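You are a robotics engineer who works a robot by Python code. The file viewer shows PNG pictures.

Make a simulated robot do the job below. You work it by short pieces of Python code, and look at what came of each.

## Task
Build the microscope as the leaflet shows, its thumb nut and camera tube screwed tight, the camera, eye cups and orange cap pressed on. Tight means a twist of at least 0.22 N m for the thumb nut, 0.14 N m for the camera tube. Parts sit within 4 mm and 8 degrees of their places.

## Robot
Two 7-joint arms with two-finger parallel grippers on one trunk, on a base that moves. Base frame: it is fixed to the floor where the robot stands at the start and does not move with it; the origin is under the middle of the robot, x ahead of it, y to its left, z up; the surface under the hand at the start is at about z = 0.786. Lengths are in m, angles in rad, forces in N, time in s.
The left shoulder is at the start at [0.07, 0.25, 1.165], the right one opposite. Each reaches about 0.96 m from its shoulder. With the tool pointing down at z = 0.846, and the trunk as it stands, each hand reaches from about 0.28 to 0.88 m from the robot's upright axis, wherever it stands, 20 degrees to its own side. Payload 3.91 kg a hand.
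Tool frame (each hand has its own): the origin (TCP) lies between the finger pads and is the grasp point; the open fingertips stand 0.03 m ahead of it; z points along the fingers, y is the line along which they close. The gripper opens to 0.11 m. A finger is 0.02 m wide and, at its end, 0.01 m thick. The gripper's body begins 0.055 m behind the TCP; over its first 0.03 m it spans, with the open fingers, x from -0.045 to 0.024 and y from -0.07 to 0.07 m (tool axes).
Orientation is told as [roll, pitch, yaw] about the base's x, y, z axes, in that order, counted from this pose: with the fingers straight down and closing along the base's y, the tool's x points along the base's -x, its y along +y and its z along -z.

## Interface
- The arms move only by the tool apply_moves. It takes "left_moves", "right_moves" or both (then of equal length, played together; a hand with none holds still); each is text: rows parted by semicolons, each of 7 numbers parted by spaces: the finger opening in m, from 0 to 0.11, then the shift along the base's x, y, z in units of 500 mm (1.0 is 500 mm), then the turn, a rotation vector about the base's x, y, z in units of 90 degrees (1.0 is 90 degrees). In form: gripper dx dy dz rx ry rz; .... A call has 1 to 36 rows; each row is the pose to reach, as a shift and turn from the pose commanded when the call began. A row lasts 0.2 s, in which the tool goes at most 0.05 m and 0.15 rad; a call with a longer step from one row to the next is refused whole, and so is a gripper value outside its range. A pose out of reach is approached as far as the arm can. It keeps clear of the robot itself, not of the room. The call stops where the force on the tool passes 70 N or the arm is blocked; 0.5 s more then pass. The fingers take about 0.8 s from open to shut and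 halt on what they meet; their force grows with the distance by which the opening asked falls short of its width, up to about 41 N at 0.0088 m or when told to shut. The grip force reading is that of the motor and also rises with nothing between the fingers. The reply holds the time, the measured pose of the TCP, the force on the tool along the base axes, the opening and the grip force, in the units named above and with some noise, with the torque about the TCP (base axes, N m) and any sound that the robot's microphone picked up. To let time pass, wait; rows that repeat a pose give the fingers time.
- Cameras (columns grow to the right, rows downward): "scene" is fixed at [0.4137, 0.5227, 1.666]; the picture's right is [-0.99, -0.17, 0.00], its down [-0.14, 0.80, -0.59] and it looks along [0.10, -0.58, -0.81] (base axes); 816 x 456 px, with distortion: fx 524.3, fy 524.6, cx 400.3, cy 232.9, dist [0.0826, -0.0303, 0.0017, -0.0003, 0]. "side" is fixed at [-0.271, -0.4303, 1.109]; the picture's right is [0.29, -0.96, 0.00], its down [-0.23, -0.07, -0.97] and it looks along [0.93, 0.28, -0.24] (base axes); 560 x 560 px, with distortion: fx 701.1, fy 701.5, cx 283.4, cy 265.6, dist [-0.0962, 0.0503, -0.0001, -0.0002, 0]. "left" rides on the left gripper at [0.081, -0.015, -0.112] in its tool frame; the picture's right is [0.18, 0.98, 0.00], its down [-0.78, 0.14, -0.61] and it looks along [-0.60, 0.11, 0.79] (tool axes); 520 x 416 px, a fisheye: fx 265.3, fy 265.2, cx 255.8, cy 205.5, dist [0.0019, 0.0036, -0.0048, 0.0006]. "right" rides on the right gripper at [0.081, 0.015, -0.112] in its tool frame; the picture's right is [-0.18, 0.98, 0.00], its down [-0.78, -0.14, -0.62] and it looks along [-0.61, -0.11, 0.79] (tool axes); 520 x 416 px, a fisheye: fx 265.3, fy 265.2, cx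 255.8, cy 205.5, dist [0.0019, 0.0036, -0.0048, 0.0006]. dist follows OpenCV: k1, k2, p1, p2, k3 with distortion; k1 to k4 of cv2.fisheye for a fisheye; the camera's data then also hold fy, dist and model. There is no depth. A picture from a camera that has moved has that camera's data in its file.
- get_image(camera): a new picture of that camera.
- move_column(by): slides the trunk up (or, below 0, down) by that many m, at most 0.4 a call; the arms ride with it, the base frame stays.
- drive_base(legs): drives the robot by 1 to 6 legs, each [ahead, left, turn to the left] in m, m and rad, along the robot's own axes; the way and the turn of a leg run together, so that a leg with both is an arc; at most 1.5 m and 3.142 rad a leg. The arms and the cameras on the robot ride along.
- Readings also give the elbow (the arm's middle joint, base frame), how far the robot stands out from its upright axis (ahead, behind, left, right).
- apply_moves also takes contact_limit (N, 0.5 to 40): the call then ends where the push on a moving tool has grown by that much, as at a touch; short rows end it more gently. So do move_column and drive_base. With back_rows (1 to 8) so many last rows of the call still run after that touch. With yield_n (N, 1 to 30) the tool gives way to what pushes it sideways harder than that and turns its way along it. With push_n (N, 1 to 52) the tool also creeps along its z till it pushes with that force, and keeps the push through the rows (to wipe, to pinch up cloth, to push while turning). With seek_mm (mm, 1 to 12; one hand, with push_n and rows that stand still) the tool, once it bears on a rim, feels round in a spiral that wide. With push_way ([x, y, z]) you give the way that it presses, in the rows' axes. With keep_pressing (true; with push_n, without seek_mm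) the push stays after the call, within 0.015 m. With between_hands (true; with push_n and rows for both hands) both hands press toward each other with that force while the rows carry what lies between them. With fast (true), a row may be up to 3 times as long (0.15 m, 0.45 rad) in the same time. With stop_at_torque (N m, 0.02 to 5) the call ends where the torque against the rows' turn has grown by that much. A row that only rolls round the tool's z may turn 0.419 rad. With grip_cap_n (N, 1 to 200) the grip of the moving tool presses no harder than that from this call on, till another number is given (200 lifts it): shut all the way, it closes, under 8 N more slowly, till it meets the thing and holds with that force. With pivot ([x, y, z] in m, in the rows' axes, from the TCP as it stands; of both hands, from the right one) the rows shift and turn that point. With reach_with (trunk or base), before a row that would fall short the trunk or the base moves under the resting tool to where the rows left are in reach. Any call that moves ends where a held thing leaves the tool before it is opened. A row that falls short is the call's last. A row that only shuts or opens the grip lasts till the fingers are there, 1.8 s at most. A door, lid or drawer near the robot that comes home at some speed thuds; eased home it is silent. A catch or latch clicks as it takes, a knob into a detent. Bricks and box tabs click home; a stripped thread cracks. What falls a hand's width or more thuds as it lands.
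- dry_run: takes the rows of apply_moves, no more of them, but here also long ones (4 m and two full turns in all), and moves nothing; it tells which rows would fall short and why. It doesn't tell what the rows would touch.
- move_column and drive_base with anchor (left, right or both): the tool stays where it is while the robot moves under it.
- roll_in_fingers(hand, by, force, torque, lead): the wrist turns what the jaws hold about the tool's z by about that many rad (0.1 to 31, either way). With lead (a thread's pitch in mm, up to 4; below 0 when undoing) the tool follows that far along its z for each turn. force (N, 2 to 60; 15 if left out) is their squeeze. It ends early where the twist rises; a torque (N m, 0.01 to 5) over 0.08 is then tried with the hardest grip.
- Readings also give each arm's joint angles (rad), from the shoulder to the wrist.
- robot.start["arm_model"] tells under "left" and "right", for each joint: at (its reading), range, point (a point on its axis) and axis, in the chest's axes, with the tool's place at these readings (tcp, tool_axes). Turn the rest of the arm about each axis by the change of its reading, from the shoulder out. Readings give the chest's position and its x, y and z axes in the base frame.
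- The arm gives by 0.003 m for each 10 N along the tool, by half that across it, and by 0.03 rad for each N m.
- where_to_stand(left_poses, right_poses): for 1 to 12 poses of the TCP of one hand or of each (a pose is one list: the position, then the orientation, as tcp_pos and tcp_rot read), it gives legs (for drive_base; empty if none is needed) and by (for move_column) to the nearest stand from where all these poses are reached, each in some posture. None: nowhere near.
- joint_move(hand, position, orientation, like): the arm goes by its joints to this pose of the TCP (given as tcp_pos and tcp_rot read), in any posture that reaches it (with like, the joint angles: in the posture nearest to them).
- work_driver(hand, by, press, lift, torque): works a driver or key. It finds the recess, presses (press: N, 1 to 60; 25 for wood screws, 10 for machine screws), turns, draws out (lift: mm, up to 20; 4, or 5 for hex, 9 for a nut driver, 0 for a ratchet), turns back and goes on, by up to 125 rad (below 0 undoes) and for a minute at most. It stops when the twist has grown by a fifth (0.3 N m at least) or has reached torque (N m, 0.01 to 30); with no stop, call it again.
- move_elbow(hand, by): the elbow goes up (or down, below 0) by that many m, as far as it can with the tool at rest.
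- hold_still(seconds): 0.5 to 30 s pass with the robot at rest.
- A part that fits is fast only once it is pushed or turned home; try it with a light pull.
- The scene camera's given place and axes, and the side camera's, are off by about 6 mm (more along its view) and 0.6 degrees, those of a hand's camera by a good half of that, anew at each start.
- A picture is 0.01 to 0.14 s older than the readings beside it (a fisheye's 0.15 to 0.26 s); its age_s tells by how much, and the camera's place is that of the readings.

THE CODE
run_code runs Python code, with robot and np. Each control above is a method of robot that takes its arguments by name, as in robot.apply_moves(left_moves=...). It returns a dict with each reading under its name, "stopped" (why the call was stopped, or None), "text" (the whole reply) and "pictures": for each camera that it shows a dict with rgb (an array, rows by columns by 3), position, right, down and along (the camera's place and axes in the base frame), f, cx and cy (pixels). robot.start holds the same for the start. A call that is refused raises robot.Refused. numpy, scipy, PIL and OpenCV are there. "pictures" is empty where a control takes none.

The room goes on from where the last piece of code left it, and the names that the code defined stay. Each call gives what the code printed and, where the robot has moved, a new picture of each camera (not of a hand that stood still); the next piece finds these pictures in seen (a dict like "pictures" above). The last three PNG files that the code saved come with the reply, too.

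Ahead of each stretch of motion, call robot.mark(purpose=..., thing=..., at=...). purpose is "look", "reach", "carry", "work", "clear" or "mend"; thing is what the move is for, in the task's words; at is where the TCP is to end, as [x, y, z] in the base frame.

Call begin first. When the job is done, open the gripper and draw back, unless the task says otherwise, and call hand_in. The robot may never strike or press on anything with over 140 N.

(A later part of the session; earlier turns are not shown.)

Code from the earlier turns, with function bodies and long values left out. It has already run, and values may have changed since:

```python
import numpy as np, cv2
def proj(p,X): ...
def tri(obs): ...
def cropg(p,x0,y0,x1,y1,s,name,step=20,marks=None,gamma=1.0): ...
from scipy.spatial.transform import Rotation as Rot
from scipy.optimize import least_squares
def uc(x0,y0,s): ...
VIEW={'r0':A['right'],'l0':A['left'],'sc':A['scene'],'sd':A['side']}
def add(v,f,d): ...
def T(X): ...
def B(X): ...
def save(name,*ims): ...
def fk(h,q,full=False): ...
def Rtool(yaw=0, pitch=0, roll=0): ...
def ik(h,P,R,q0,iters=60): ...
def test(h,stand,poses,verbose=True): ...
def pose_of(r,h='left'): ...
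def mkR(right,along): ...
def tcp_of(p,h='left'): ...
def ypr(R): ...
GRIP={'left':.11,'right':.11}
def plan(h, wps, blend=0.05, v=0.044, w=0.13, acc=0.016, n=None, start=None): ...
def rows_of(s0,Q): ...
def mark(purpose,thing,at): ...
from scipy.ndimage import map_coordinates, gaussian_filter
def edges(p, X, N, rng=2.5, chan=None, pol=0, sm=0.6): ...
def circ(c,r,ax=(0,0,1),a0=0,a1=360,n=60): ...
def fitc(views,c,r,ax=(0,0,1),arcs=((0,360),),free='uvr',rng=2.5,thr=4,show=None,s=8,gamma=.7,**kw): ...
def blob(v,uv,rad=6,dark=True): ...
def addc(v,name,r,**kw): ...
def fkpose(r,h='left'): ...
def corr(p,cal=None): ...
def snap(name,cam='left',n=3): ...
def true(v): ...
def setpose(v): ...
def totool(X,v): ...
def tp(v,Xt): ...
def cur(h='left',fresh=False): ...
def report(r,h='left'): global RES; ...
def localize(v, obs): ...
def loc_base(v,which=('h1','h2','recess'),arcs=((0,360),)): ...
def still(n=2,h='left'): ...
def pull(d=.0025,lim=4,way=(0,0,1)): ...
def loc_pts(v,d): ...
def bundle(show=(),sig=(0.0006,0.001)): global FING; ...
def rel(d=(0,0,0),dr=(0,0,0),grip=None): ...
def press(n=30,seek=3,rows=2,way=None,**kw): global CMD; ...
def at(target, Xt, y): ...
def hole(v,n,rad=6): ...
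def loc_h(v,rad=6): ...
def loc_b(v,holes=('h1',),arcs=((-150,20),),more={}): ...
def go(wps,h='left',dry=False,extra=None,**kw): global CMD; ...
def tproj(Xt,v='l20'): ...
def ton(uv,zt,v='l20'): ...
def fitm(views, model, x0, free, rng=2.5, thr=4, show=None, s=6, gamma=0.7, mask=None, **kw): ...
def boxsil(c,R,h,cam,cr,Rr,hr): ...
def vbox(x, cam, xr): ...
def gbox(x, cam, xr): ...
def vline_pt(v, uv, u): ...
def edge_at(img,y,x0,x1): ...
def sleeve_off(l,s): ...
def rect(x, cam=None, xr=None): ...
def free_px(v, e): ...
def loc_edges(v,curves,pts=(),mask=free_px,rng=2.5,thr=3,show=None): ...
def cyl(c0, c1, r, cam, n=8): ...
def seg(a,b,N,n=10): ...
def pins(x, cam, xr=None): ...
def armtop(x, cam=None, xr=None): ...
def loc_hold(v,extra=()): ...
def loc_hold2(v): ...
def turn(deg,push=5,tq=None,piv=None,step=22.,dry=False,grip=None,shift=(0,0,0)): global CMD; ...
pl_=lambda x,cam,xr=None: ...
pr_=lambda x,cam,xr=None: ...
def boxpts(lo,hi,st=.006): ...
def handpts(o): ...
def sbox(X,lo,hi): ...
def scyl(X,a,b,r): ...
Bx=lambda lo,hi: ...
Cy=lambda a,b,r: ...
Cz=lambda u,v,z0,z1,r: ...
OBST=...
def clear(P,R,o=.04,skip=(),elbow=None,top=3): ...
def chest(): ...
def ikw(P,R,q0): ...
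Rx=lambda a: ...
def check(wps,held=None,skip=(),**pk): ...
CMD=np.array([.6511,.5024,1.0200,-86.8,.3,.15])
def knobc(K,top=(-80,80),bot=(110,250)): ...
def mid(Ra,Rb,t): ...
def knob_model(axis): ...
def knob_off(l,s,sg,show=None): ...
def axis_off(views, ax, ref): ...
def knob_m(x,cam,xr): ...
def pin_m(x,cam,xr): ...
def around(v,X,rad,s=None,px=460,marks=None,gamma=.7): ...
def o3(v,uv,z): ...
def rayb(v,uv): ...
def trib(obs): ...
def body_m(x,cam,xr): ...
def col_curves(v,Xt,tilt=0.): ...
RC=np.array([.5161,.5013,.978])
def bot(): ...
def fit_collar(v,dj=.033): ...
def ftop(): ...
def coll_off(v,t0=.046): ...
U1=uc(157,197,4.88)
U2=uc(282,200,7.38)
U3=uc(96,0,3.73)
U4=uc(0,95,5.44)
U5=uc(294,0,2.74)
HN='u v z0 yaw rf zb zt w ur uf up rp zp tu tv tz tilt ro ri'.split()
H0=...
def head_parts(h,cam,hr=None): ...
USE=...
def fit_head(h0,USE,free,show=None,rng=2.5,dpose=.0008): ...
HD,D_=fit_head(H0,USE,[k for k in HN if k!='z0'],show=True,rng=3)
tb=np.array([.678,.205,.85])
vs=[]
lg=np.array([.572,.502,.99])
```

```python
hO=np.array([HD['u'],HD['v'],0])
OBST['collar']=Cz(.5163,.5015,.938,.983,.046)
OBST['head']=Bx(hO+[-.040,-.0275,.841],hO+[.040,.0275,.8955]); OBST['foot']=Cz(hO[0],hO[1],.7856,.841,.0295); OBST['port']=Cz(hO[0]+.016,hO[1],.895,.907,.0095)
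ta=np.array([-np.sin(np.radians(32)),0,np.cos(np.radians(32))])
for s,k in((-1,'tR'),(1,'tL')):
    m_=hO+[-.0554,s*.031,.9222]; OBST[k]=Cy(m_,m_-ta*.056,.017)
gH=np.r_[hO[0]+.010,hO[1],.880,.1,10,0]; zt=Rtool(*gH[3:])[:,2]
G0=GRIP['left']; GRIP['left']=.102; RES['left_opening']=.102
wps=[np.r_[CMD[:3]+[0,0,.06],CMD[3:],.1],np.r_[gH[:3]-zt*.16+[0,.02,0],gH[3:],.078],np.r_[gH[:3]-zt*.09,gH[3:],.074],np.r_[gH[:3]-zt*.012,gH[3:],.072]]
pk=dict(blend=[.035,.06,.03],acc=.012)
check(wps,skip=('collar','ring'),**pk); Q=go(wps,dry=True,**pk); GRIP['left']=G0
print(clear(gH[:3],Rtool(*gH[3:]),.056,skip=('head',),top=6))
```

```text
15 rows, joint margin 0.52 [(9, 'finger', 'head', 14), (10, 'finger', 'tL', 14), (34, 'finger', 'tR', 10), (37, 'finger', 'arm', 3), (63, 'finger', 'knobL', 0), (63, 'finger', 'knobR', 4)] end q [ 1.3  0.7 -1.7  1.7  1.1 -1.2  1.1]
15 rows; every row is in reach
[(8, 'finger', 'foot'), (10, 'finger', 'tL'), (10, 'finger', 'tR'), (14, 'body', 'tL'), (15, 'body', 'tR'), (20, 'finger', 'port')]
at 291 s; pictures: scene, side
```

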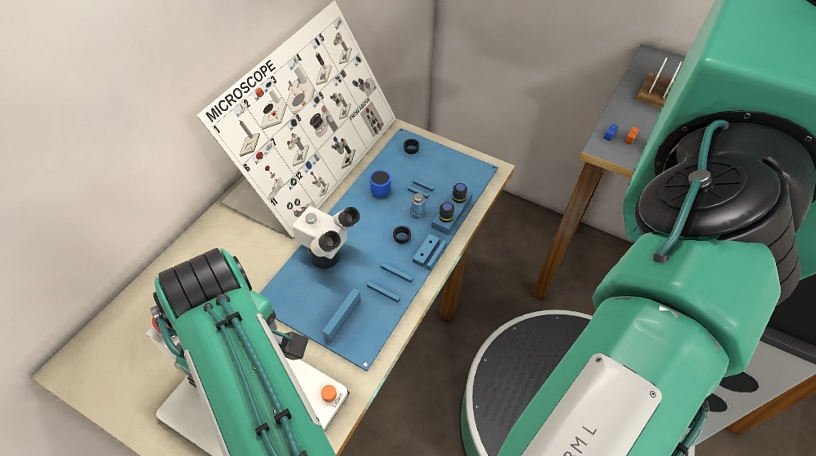

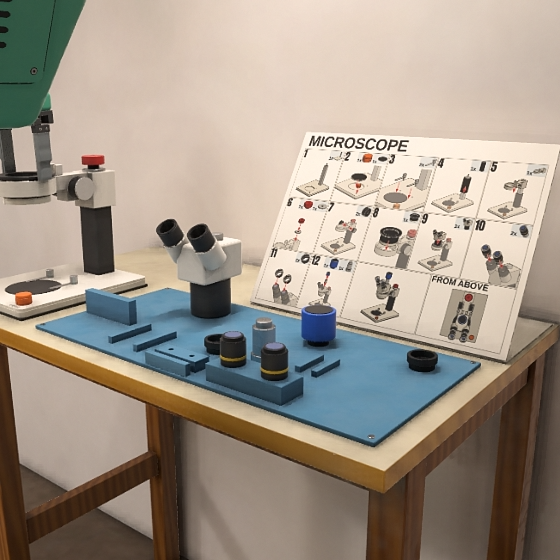

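```python
mark('clear','ring light collar',CMD[:3]+[0,0,.06])
r=go([rel([0,0,.0003],grip=.102)],n=1)
snap('l70',n=4); snap('sd30','side',n=6)
wps=[np.r_[CMD[:3]+[0,0,.06],CMD[3:],.1],np.r_[gH[:3]+[-.005,.02,.16],gH[3:],.08],np.r_[gH[:3]+[0,0,.09],gH[3:],.076],np.r_[gH[:3]+[0,0,.015],gH[3:],.074]]
check(wps,skip=('collar','ring'),**pk)
mark('reach','microscope head',gH)
r=go(wps,extra=[.074],**pk)
snap('l71',n=4); snap('sd31','side',n=6); snap('sc29','scene',n=6)
```

```text
t 291.3 stop: None | pos [ 517.1  501.  1008.2] ypr [0.12 2.88 0.08] F [-0.2  0.8 -0.8] M [-0.04  0.    0.  ] open 0.102 0.1 
   q [0.99, 1.401, -1.157, 1.895, 1.407, -1.403, 0.476] elbow [0.17 0.65 1.25] chest z 1.287
   lag [ 0.1 -3.7 -0.2  0.1  0.3  0.5]
15 rows, joint margin 0.52 [(10, 'finger', 'head', 14), (13, 'finger', 'tL', 14), (32, 'finger', 'port', 11), (36, 'finger', 'arm', 4), (50, 'finger', 'tR', 10), (61, 'finger', 'knobR', 4), (63, 'finger', 'knobL', 0)] end q [ 1.3  0.7 -1.7  1.7  1.2 -1.2  1.1]
t 295.4 stop: None | pos [637.5 203.1 895.6] ypr [ 0.04 10.16  0.34] F [ 0.1 -0.2  0. ] M [-0.03 -0.02  0.  ] open 0.0746 0.1 
   q [0.997, 0.668, -1.304, 1.679, 0.969, -1.414, 0.967] elbow [0.37 0.5  1.11] chest z 1.2873
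   lag [ 1.1 -1.9  0.6 -0.1  0.2  0.3]
at 295 s; pictures: scene, left, side
```

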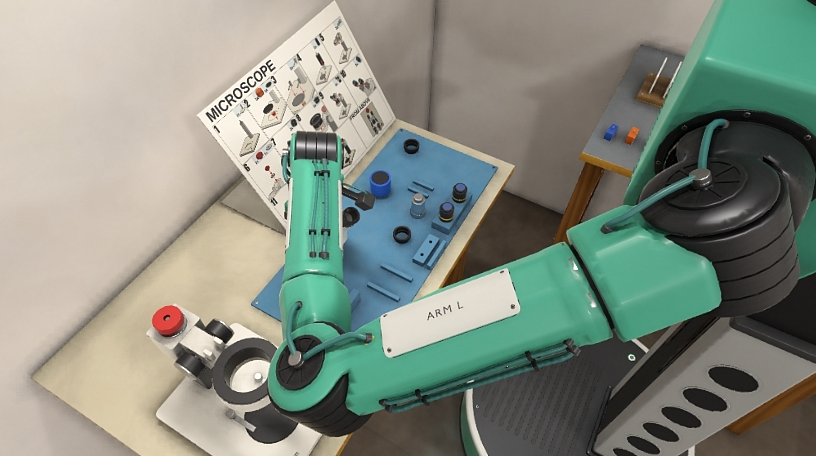

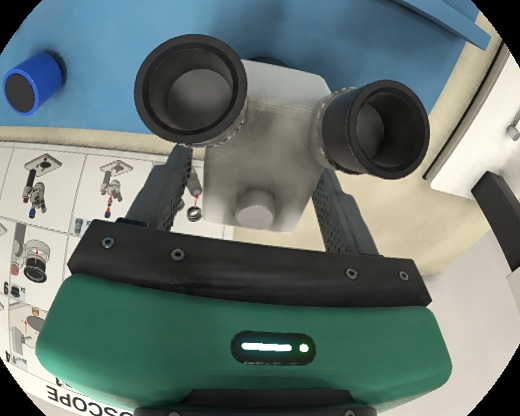

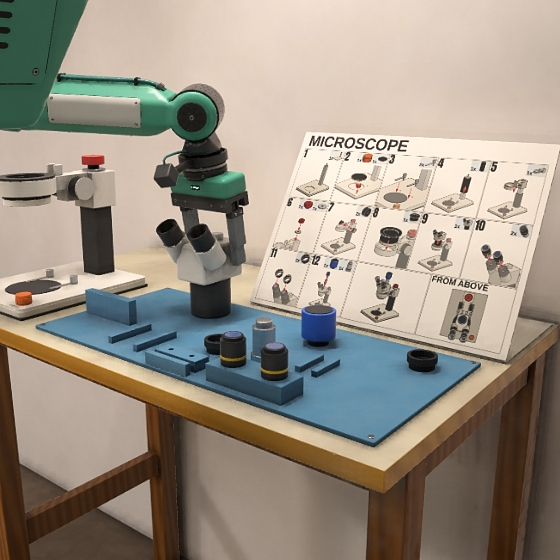

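```python
USE['l71']='moR moL miR miL port fbot'.split()
USE['l62']='moR miR'.split()
USE['l61']='port moR miR rear topL'.split()
H1=dict(HD); H1.update(ro=.0162,ri=.0128,tilt=.0535,tu=-.055)
HD,D_=fit_head(H1,{k:USE[k] for k in('l71','l61','l62','sd25','sc28','l1','l69','l64')},[k for k in HN if k!='z0'],show=True,rng=4)
cropg(VIEW['l71'],125,25,440,240,4.6,'c.png',20,gamma=.6)
```

```text
{'u': 626.6, 'v': 204.9, 'z0': 785.6, 'yaw': 0.07, 'rf': 29.1, 'zb': 841.6, 'zt': 893.6, 'w': 27.6, 'ur': 40.6, 'uf': -40.6, 'up': 16.2, 'rp': 9.1, 'zp': 904.8, 'tu': -55.5, 'tv': 31.0, 'tz': 921.9, 'tilt': 34.6, 'ro': 15.9, 'ri': 13.5}
{'l71': [-0.4, -0.0, 1.1], 'l61': [1.1, -0.3, 1.7], 'l62': [-0.2, -0.0, 1.0], 'sd25': [0.5, 0.8, 0.3], 'sc28': [0.1, -0.1, 0.1], 'l1': [-0.5, 0.4, 1.7], 'l69': [-0.1, -1.0, -0.2], 'l64': [-0.4, 0.2, -1.1]}
at 295 s; pictures: a.png, c.png
```

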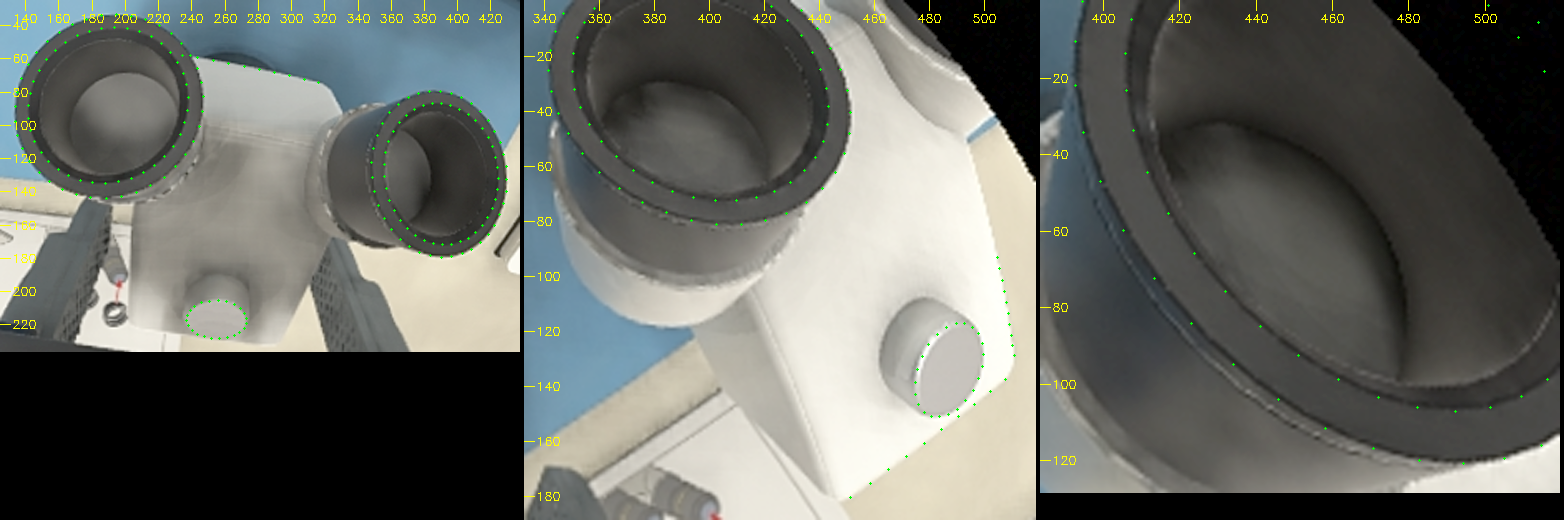

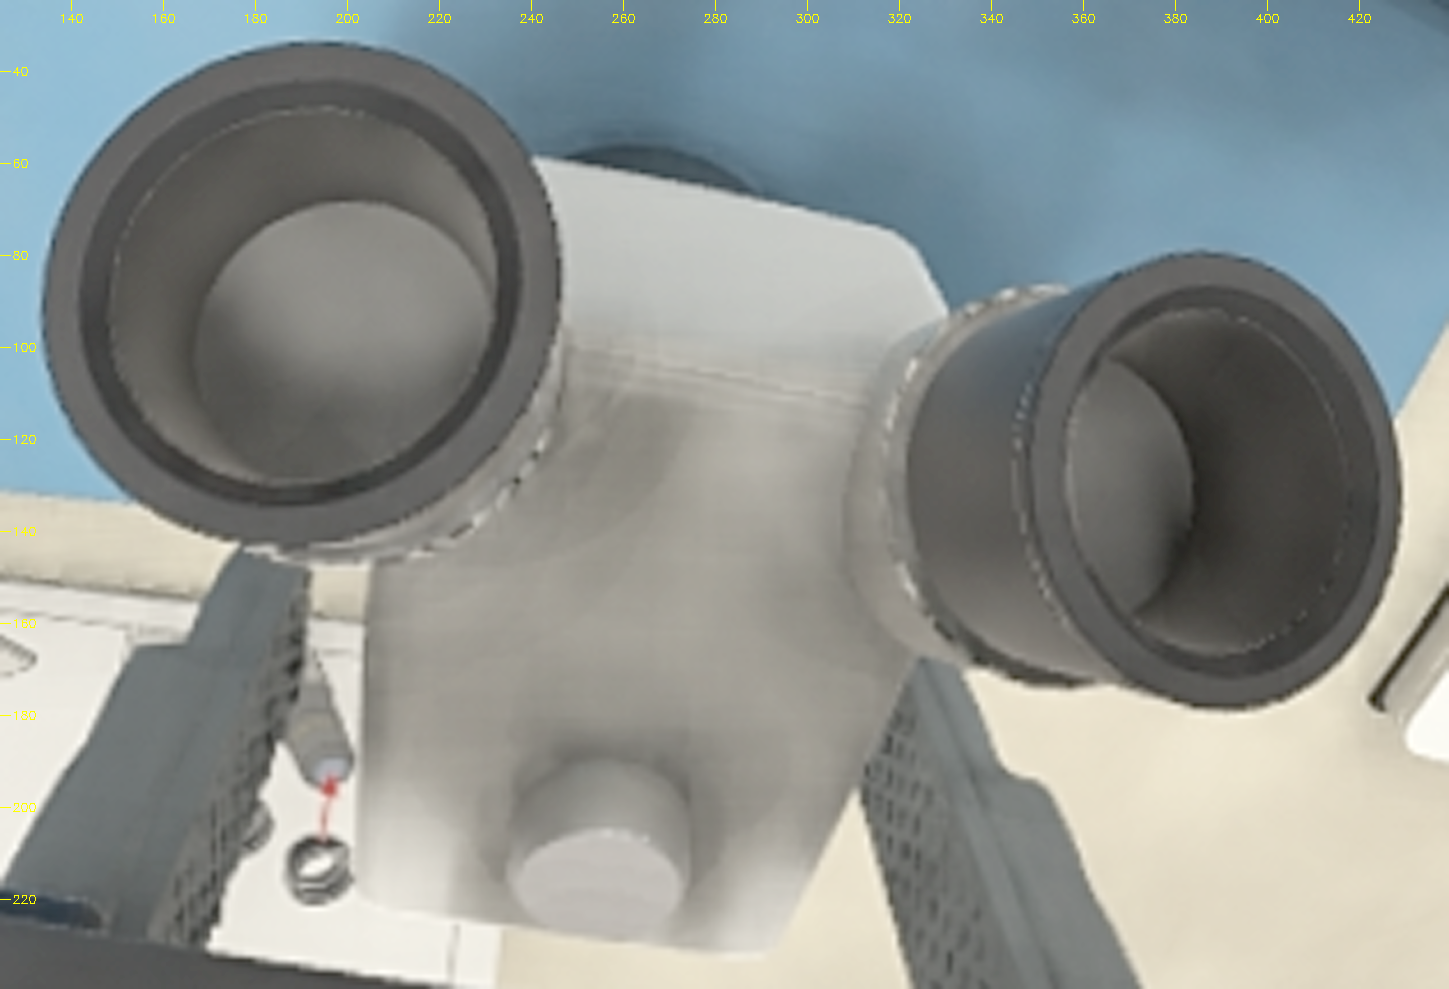

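```python
r=go([np.r_[gH[:3]+[-.0005,.0013,0],gH[3:],.068]],extra=[0],acc=.010)
snap('l72',n=4); snap('sd32','side',n=6)
USE['l72']='moR moL miR miL port fbot'.split()
H1=dict(HD); H1['tilt']=np.radians(35)/10
h2,D2=fit_head(H1,{'l72':USE['l72']},['u','v','yaw'],show=True,rng=5,dpose=.002)
print(true('l72')[0])
```

```text
t 297.1 stop: None | pos [638.2 203.6 882.1] ypr [ 0.04 10.06  0.32] F [ 1.   0.3 -0.4] M [-0.04 -0.01  0.  ] open 0.0579 41.4 
   q [0.977, 0.661, -1.309, 1.658, 0.955, -1.391, 0.96] elbow [0.37 0.49 1.11] chest z 1.2873
   lag [ 2.2 -2.6  2.1 -0.1  0.1  0.3]
{'u': 627.5, 'v': 205.3, 'z0': 785.6, 'yaw': -0.07, 'rf': 29.1, 'zb': 841.6, 'zt': 893.6, 'w': 27.6, 'ur': 40.6, 'uf': -40.6, 'up': 16.2, 'rp': 9.1, 'zp': 904.8, 'tu': -55.5, 'tv': 31.0, 'tz': 921.9, 'tilt': 35.0, 'ro': 15.9, 'ri': 13.5}
{'l72': [-0.0, -0.0, -0.0]}
[0.6382 0.2036 0.8821]
at 297 s; pictures: scene, left, side, a.png
```

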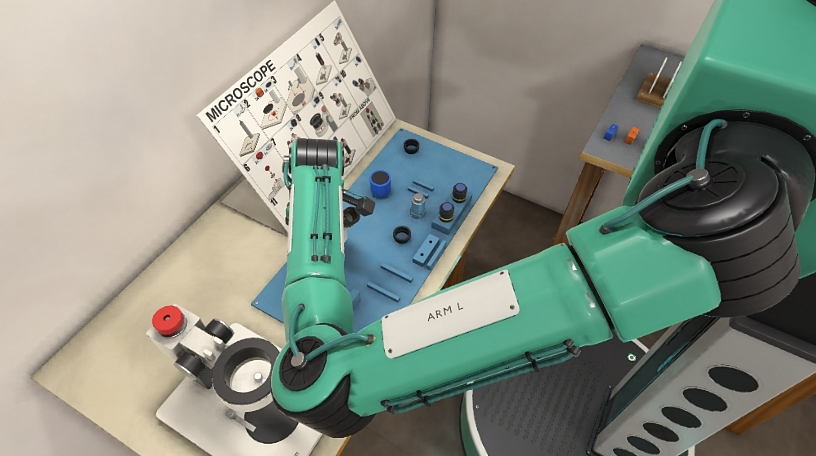

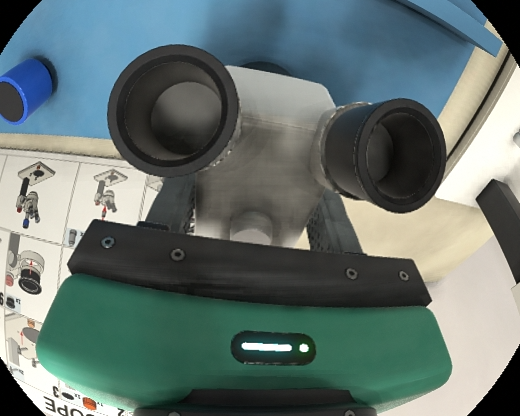

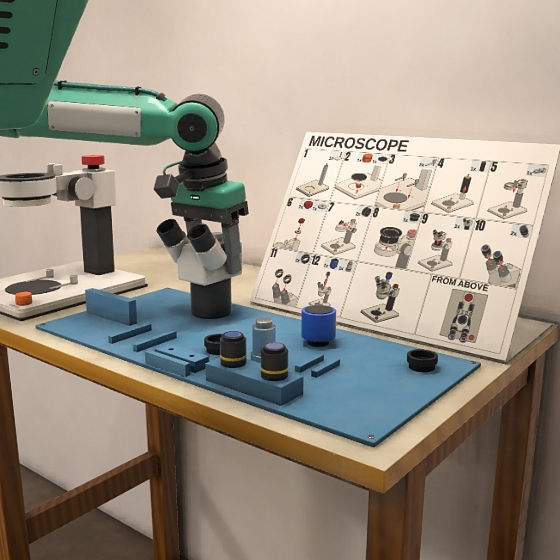

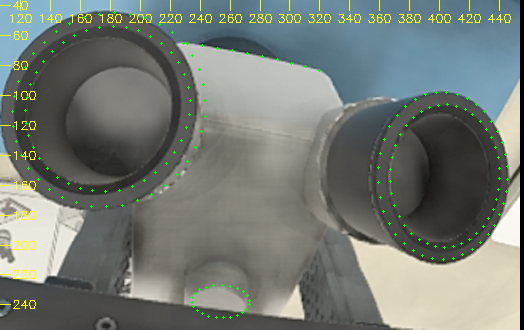

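```python
HL=dict(H1); HL.update(u=0,v=0,yaw=0)
for k in('z0','zb','zt','zp','tz'): HL[k]=H1[k]-.7856     # head frame: origin at the foot's bottom centre
def head_curves(x,cam,xr,keys):
    R=Rot.from_rotvec(x[3:6]*10).as_matrix(); Rr=Rot.from_rotvec(xr[3:6]*10).as_matrix()
    P=head_parts(HL,(cam-xr[:3])@Rr); return [(x[:3]+X@R.T,N@R.T) for k in keys for X,N in P[k]]
def score(v,curves):
    return np.mean(np.concatenate([edges(VIEW[v],X,N,rng=.6)[2]*0+np.minimum(grad_at(v,X,N),15) for X,N in curves]))
def grad_at(v,X,N):
    p=VIEW[v]; q=corr(p)
    if 'gs' not in p: p['gs']=np.dstack([gaussian_filter(p['rgb'][...,k].astype(float),.9) for k in range(3)])
    uv=proj(q,B(X)); t=np.gradient(uv,axis=0); t/=np.linalg.norm(t,axis=1)[:,None]+1e-12; n=np.c_[-t[:,1],t[:,0]]
    f=lambda a:np.stack([map_coordinates(p['gs'][...,k],[a[:,1],a[:,0]],order=1,mode='nearest') for k in range(3)],1)
    return np.linalg.norm(f(uv+.7*n)-f(uv-.7*n),axis=1)
def coarse(v,model,x0,idx,span,n=9):
    import itertools
    cam=T(corr(VIEW[v])['position']); best=(-1,None)
    for d in itertools.product(*[np.linspace(-s,s,n) for s in span]):
        x=np.array(x0,float); x[idx]+=d
        sc_=np.mean(np.concatenate([np.minimum(grad_at(v,X,N),25) for X,N in model(x,cam,x)]))
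        if sc_>best[0]: best=(sc_,x)
    return best[1]
KEY='moR moL miR miL fbot'.split()
mh=lambda x,cam,xr:head_curves(x,cam,xr,KEY)
x=coarse('l72',mh,[.627,.204,.7865,0,0,0],[0,1,2],[.002,.002,.002])
x=fitm(['l72'],mh,x,[0,1,2,5],rng=2)
x=fitm(['l72'],mh,x,[0,1,2,3,4,5],rng=2,show='a.png',s=3)
x71=fitm(['l71'],mh,[.6262,.2049,.7867,0,0,0],[0,1,2,3,4,5],rng=2)
print(np.degrees(x[3:]*10),np.degrees(x71[3:]*10),true('l72')[0])
```

```text
model [626.86 203.79 787.46   0.     0.    -0.4 ] n 166 med res 0.15
model [626.83 203.68 787.46  -0.08   0.02  -0.43] n 166 med res 0.19
model [626.03 204.71 786.61  -0.08   0.11   0.1 ] n 167 med res 0.12
[-0.0462  0.0099 -0.2449] [-0.0478  0.0622  0.0563] [0.6382 0.2036 0.8821]
at 297 s; pictures: a.png
```

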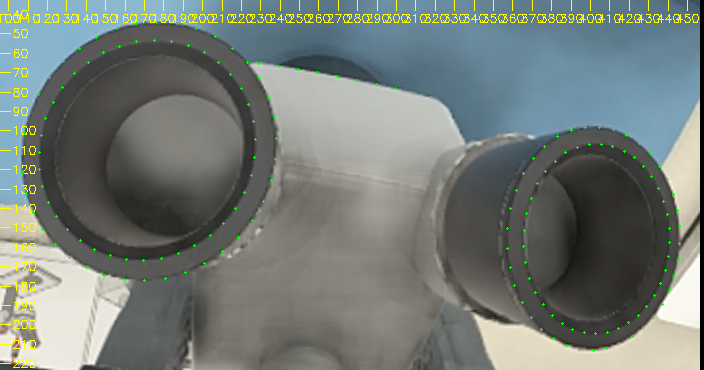

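```python
P,R=true('l72'); XH=(x[:3]-P)@R; RHt=R.T@Rot.from_rotvec(x[3:6]*10).as_matrix(); print(XH)
a=fitc(['l70'],[.5163,.5015,.982],.0459,free='uvz',rng=3,arcs=((-65,50),(115,155),(205,250)))
b=fitc(['l70'],a[:3],.0305,free='uvr',rng=2,arcs=((115,245),))
print('tcp',true('l70')[0])
c1=fitc(['sc29'],[.5163,.5015,.982],.0459,free='uv',rng=2,arcs=((-100,100),),show='a.png')
c2=fitc(['sc29'],[.5163,.5015,.982],.0305,free='uv',rng=2,arcs=((-120,130),))
cropg(VIEW['sd30'],0,155,80,215,9,'b.png',10,marks=[proj(corr(VIEW['sd30']),B(circ([.5163,.5015,.982],r_)[0])) for r_ in(.046,.0305)],gamma=.7)
for nm,uv in (('lugL',(207.3,352)),('lugR',(217.8,340.3))): print(nm,np.round(o3('sc27',uv,.996)*1000,1))
```

```text
[ 0.0278 -0.0003  0.0912]
circle [515.69 501.33 981.61  45.9 ] n 36 med res 0.17
circle [515.87 501.34 981.61  30.88] n 25 med res 0.11
tcp [0.5171 0.501  1.0082]
circle [516.48 501.44 982.    45.9 ] n 39 med res 0.10
circle [517.32 500.9  982.    30.5 ] n 50 med res 0.21
lugL [571.3 511.7 996. ]
lugR [570.9 492.2 996. ]
at 297 s; pictures: a.png, b.png
```

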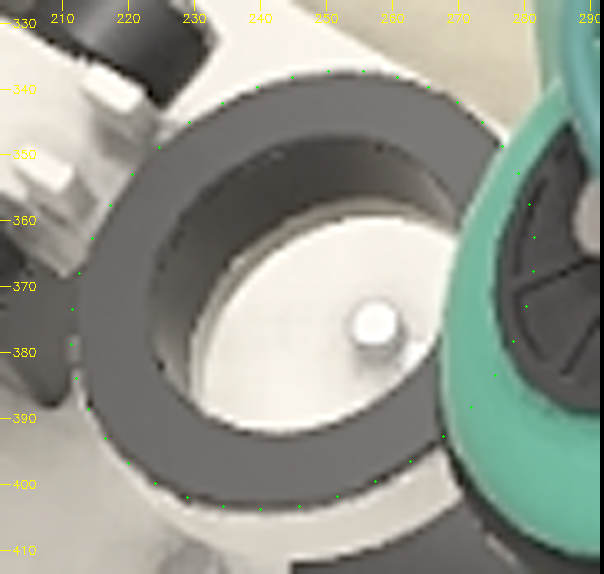

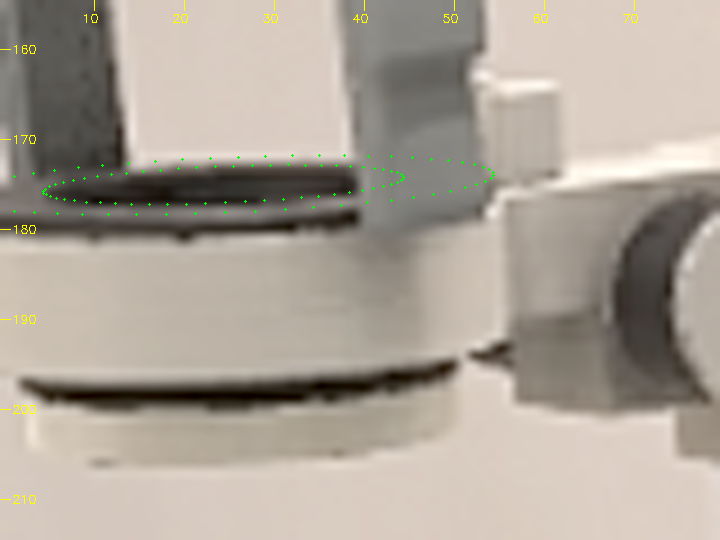

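```python
CC=np.array([.5161,.5014,.9817])
Rt=Rot.from_euler('z',.5,degrees=True).as_matrix()@RHt.T; yH=ypr(Rt); print(yH)
tg=at(CC+[0,0,.005],XH,yH); print(tg)
hp=np.vstack([circ([0,0,z],.0295,n=20)[0] for z in(0,.028,.056)]+[boxpts([-.041,-.03,.056],[.041,.03,.11],.02),boxpts([.04,-.006,.054],[.062,.006,.078],.02)]+[circ([-.0555,s*.031,.136],.017,ta,n=12)[0] for s in(1,-1)])
held=XH+hp@RHt.T
sk=('head','foot','port','tR','tL')
wps=[np.r_[CMD[:3]+[-.008,.005,.15],CMD[3:]],np.r_[.565,.34,1.135,yH],np.r_[tg[:2],1.135,yH],tg]
pk=dict(blend=[.08,.1,.04],acc=.010)
check(wps,held,skip=sk,**pk); Q=go(wps,dry=True,**pk)
```

```text
[ 0.7315 10.1059  0.2946]
[ 0.5274  0.5014  1.0813  0.7315 10.1059  0.2946]
16 rows, joint margin 0.50 [(4, 'held', 'collar', 15), (9, 'held', 'ring', 15), (9, 'held', 'table', 0), (14, 'held', 'arm', 14), (47, 'held', 'knobL', 15), (47, 'held', 'knobR', 15), (56, 'held', 'leaflet', 0)] end q [ 1.9  1.5 -2.   1.9  1.5 -1.3  0.5]
16 rows; every row is in reach
at 297 s; pictures: scene, side
```

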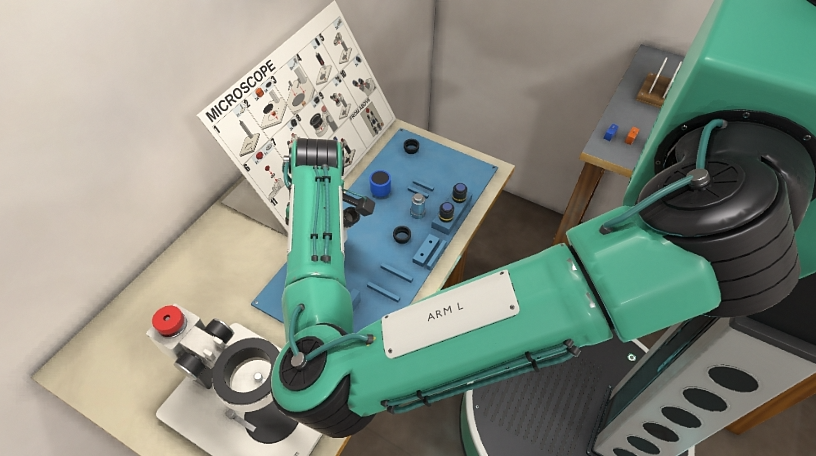

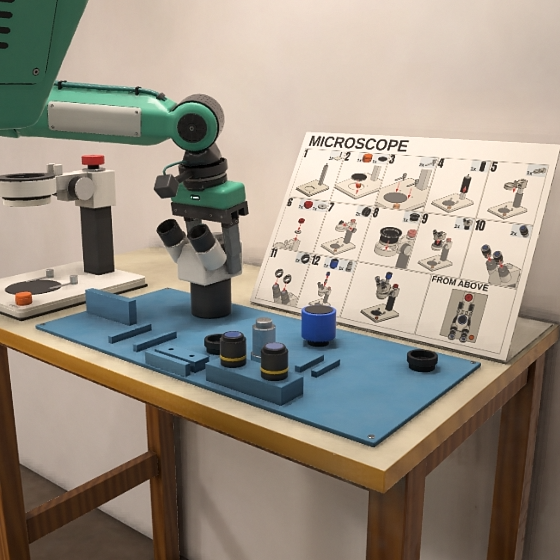

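```python
tg2=tg+np.r_[0,.002,.001,-.1,-.15,-.4]
wps=[np.r_[CMD[:3]+[-.008,.005,.15],CMD[3:]],np.r_[.565,.34,1.14,tg2[3:]],np.r_[tg2[:2],1.14,tg2[3:]],tg2]
mark('carry','microscope head',tg-np.r_[0,0,.061,0,0,0])
r=go(wps,extra=[0,0],**pk)
snap('l73',n=5); snap('sd33','side',n=6); snap('sc30','scene',n=4)
def foot():
    c=cur(); R=Rtool(*c[3:6]); return c[:3]+R@XH, np.degrees(Rot.from_matrix(R@RHt).as_rotvec())
print(np.round((foot()[0]-CC)*1000,1),foot()[1])
```

```text
t 301.4 stop: None | pos [ 528.5  502.8 1083.1] ypr [ 0.43 10.32  0.27] F [-0.1  1.  -7.5] M [ 0.01 -0.15 -0.02] open 0.0579 41.0 
   q [1.016, 1.454, -1.019, 1.963, 1.424, -1.436, 0.492] elbow [0.15 0.65 1.26] chest z 1.2881
   lag [ 1.1 -0.6  0.7 -0.2  0.4  0.4]
[1.4 1.4 6.7] [-0.0427 -0.2133  0.2147]
at 301 s; pictures: scene, left, side
```

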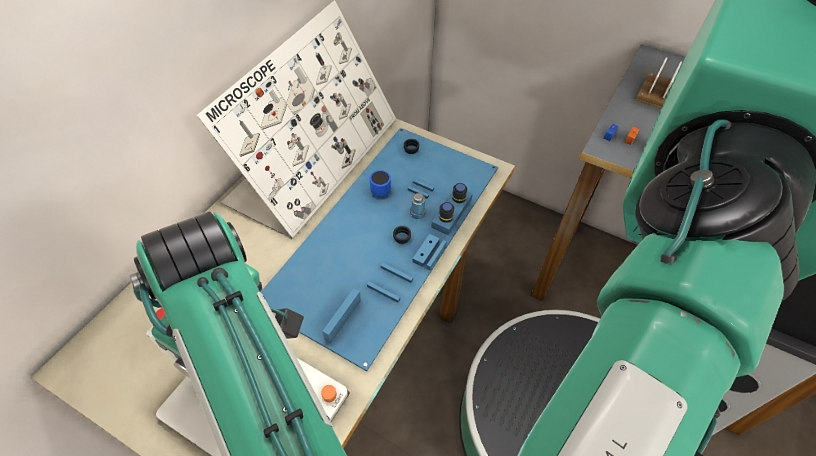

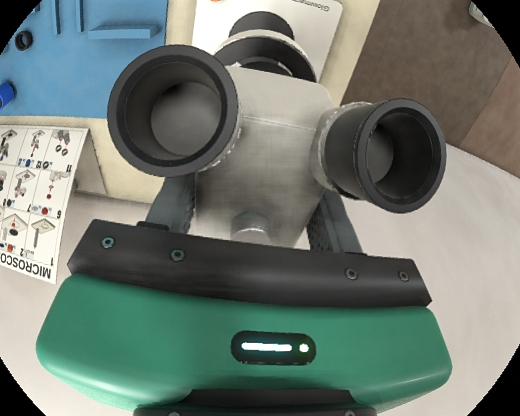

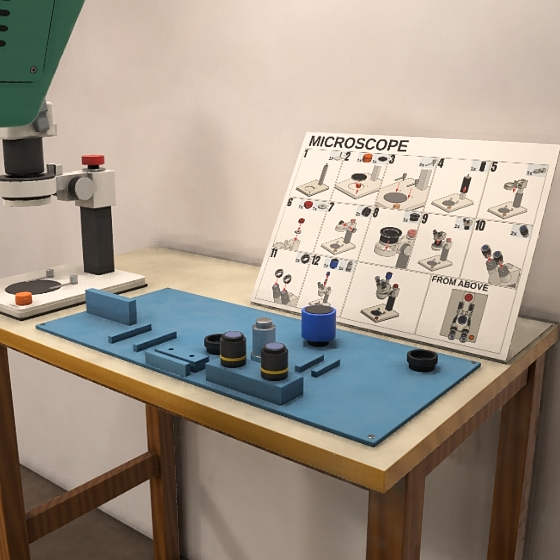

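```python
def head_meas(v):
    P,R=true(v); x0=np.r_[P+R@XH,Rot.from_matrix(R@RHt).as_rotvec()/10]
    x=fitm([v],mh,x0,[0,1,2,3,4,5],rng=2.5); print('  slip',np.round((x-x0)[:3]*1000,2),np.round(np.degrees((x-x0)[3:]*10),2),'rot',np.round(np.degrees(x[3:]*10),2)); return x
x=head_meas('l73')
cam=T(corr(VIEW['l73'])['position']); print(cam)
f1=fitc(['l73'],x[:3],.0292,free='uv',rng=2,arcs=((135,200),),thr=2)
a1=fitc(['l73'],CC,.0459,free='uv',rng=2.5,arcs=((118,225),))
a2=fitc(['l73'],CC,.0308,free='uv',rng=2.5,arcs=((135,205),),thr=2)
a3=fitc(['l73'],RC-[0,0,.024],.0468,free='uv',rng=2.5,arcs=((125,225),))
q=corr(VIEW['l73'])
save('a.png',cropg(VIEW['l73'],205,20,325,100,10,None,10,gamma=.55,marks=[proj(q,B(X)) for X in(circ(x[:3],.0292,a0=120,a1=220,n=20)[0],circ(a1[:3],.0459,a0=110,a1=240,n=30)[0],circ(a1[:3],.0308,a0=120,a1=220,n=20)[0])]))
q=corr(VIEW['sd33']); cs=T(q['position'])
fm=lambda y,cam,xr:cyl([y[0],y[1],.992],[y[0],y[1],1.030],y[2],cam,14)
fs=fitm(['sd33'],fm,[x[0],x[1],.0292],[1,2],rng=2)
save('b.png',cropg(VIEW['sd33'],0,120,80,215,9,None,10,marks=[proj(q,B(circ(CC,r_)[0])) for r_ in(.046,.0308)]+[proj(q,B(circ(x[:3],.0292)[0]))],gamma=.6))
```

```text
model [517.58 502.77 988.36  -0.03  -0.4    0.43] n 168 med res 0.19
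  slip [ 0.03  0.02 -0.03] [ 0.03 -0.01  0.03] rot [-0.02 -0.23  0.24]
[0.4313 0.4872 1.1774]
circle [517.24 502.87 988.36  29.2 ] n 11 med res 0.13
circle [516.3  501.71 981.7   45.9 ] n 20 med res 0.30
circle [517.58 501.01 981.7   30.8 ] n 14 med res 0.05
circle [517.21 501.22 954.    46.8 ] n 18 med res 0.10
model [517.58 503.51  30.02] n 23 med res 0.10
at 301 s; pictures: a.png, b.png
```

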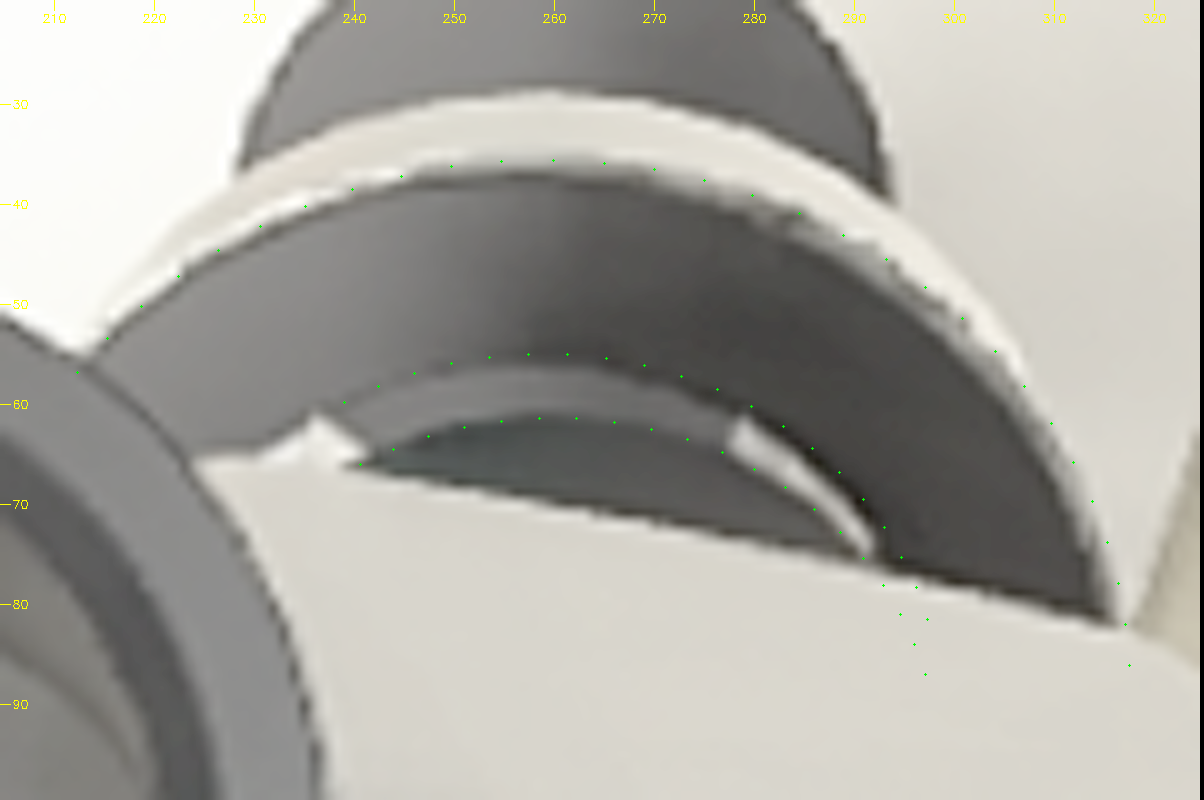

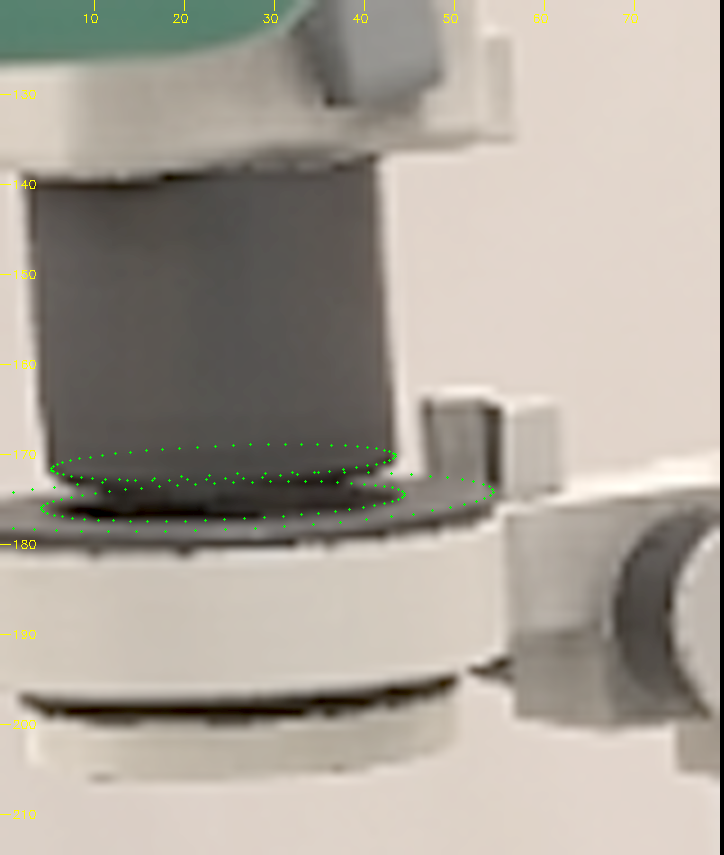

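```python
a=rel([.0001,-.0015,-.003],[.25,-.2,0]); b=a+np.r_[0,0,-.008,0,0,0,0]; c_=a+np.r_[0,0,-.036,0,0,0,0]
r=go([a,b,c_],v=.005,acc=.002,blend=.0008,contact_limit=6)
print(np.round((foot()[0]-CC)*1000,1),foot()[1])
```

```text
t 303.7 stop: None | pos [ 528.9  500.2 1044.5] ypr [0.9  9.96 0.05] F [-1.   1.8 -7.1] M [ 0.17 -0.09 -0.03] open 0.0579 40.7 
   q [0.956, 1.442, -1.052, 1.955, 1.379, -1.361, 0.511] elbow [0.15 0.65 1.26] chest z 1.2881
   lag [ 1.4 -1.7  1.1  0.   0.2  0.2]
[  1.3  -1.6 -31.9] [-0.2494  0.1424  0.6662]
at 304 s; pictures: scene, left, side
```

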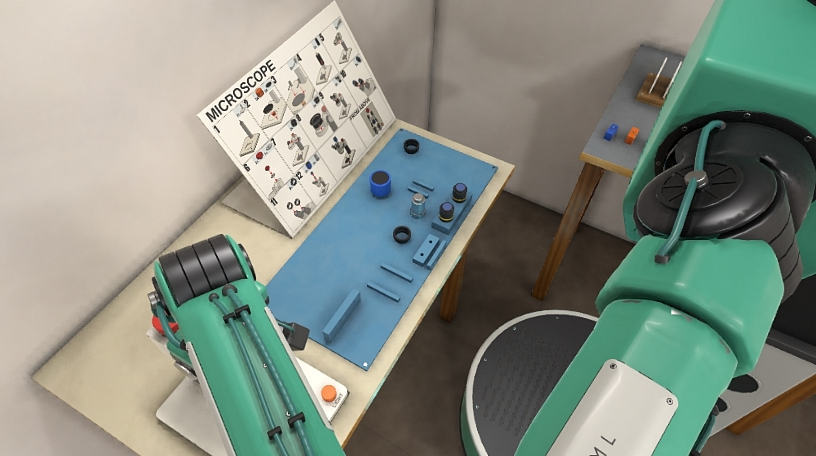

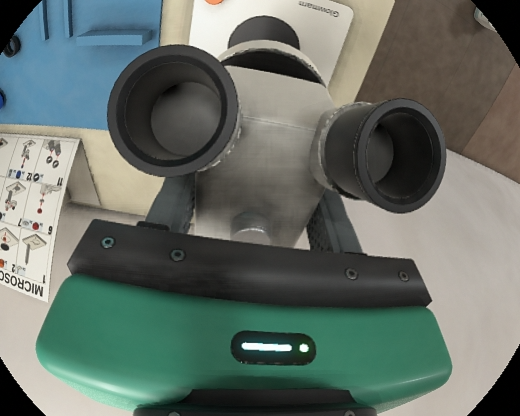

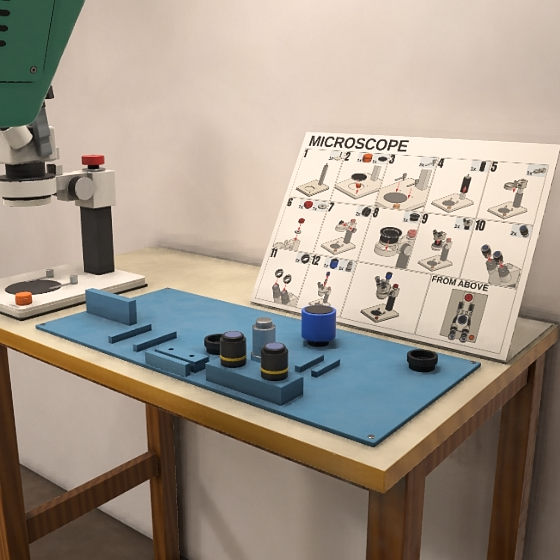

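```python
a=rel([-.0003,.0005,-.003],[-.15,0,0]); c_=a+np.r_[0,0,-.027,0,0,0,0]
r=go([a,c_],v=.005,acc=.002,blend=.0008,contact_limit=8)
print(np.round((foot()[0]-CC)*1000,1),foot()[1])
snap('sd34','side',n=6); snap('l74',n=4)
save('b.png',cropg(VIEW['sd34'],0,125,90,215,8,None,10,gamma=.6))
```

```text
t 305.2 stop: stopped in row 5 (left hand): the force on the tool changed by as much as was asked; the commanded pose now lies on the row's line, as far along as the tool got | pos [ 526.4  500.7 1034.8] ypr [ 1.12 10.03  0.14] F [ 1.3  3.6 -8.5] M [ 0.14 -0.13  0.15] open 0.0579 41.0 
   q [0.937, 1.442, -1.058, 1.955, 1.363, -1.34, 0.52] elbow [0.16 0.65 1.26] chest z 1.2881
   > stopped in row 5 (left hand): the force on the tool changed by as much as was asked; the commanded pose now lies on the row's line, as far along as the tool got
[ -1.1  -1.  -41.5] [-0.1512  0.0727  0.8848]
at 305 s; pictures: scene, left, side, b.png
```

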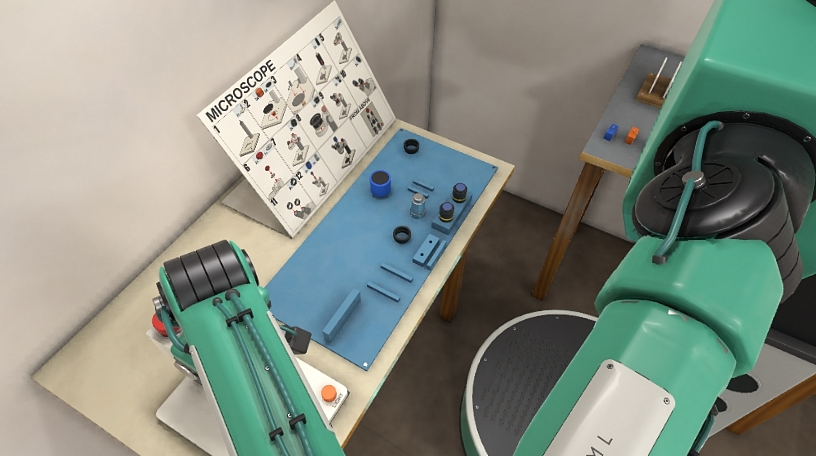

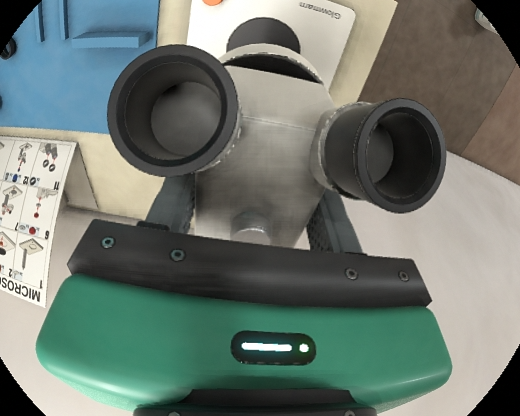

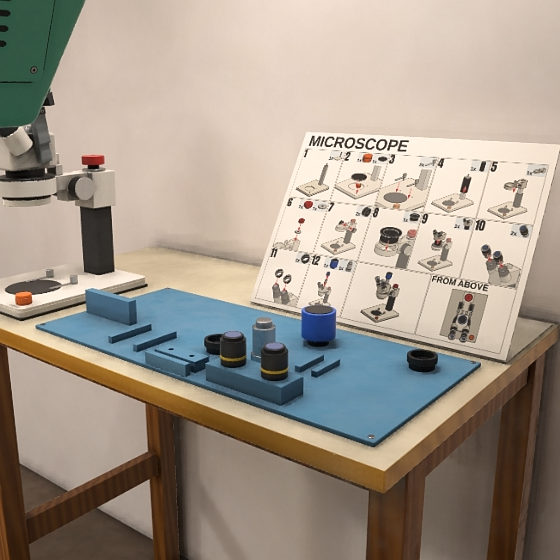

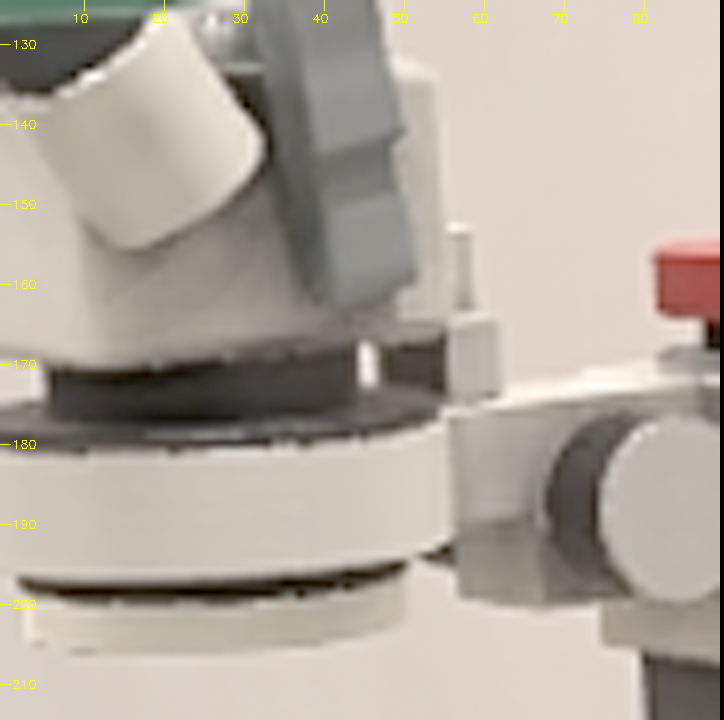

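```python
Fp=CMD[:3]+Rtool(*CMD[3:6])@XH
a=at(Fp+[.0002,.0006,-.001],XH,CMD[3:6]+[.75,0,0]); c_=a+np.r_[0,0,-.018,0,0,0]
r=go([a,c_],v=.004,w=.02,acc=.002,blend=.0005,contact_limit=9)
print(np.round((foot()[0]-CC)*1000,1),foot()[1])
snap('sd34','side',n=6); snap('l74',n=4)
save('b.png',cropg(VIEW['sd34'],0,125,90,215,8,None,10,gamma=.6))
```

```text
t 307.2 stop: stopped in row 7 (left hand): the force on the tool changed by as much as was asked; the commanded pose now lies on the row's line, as far along as the tool got | pos [ 528.4  500.2 1022.5] ypr [ 1.7  10.04  0.08] F [-1.1  1.6 -4.7] M [ 0.08 -0.13 -0.03] open 0.0579 40.6 
   q [0.916, 1.433, -1.065, 1.943, 1.347, -1.314, 0.529] elbow [0.16 0.65 1.25] chest z 1.288
   > stopped in row 7 (left hand): the force on the tool changed by as much as was asked; the commanded pose now lies on the row's line, as far along as the tool got
[  0.9  -1.8 -53.8] [-0.2167  0.0632  1.471 ]
at 307 s; pictures: scene, left, side, b.png
```

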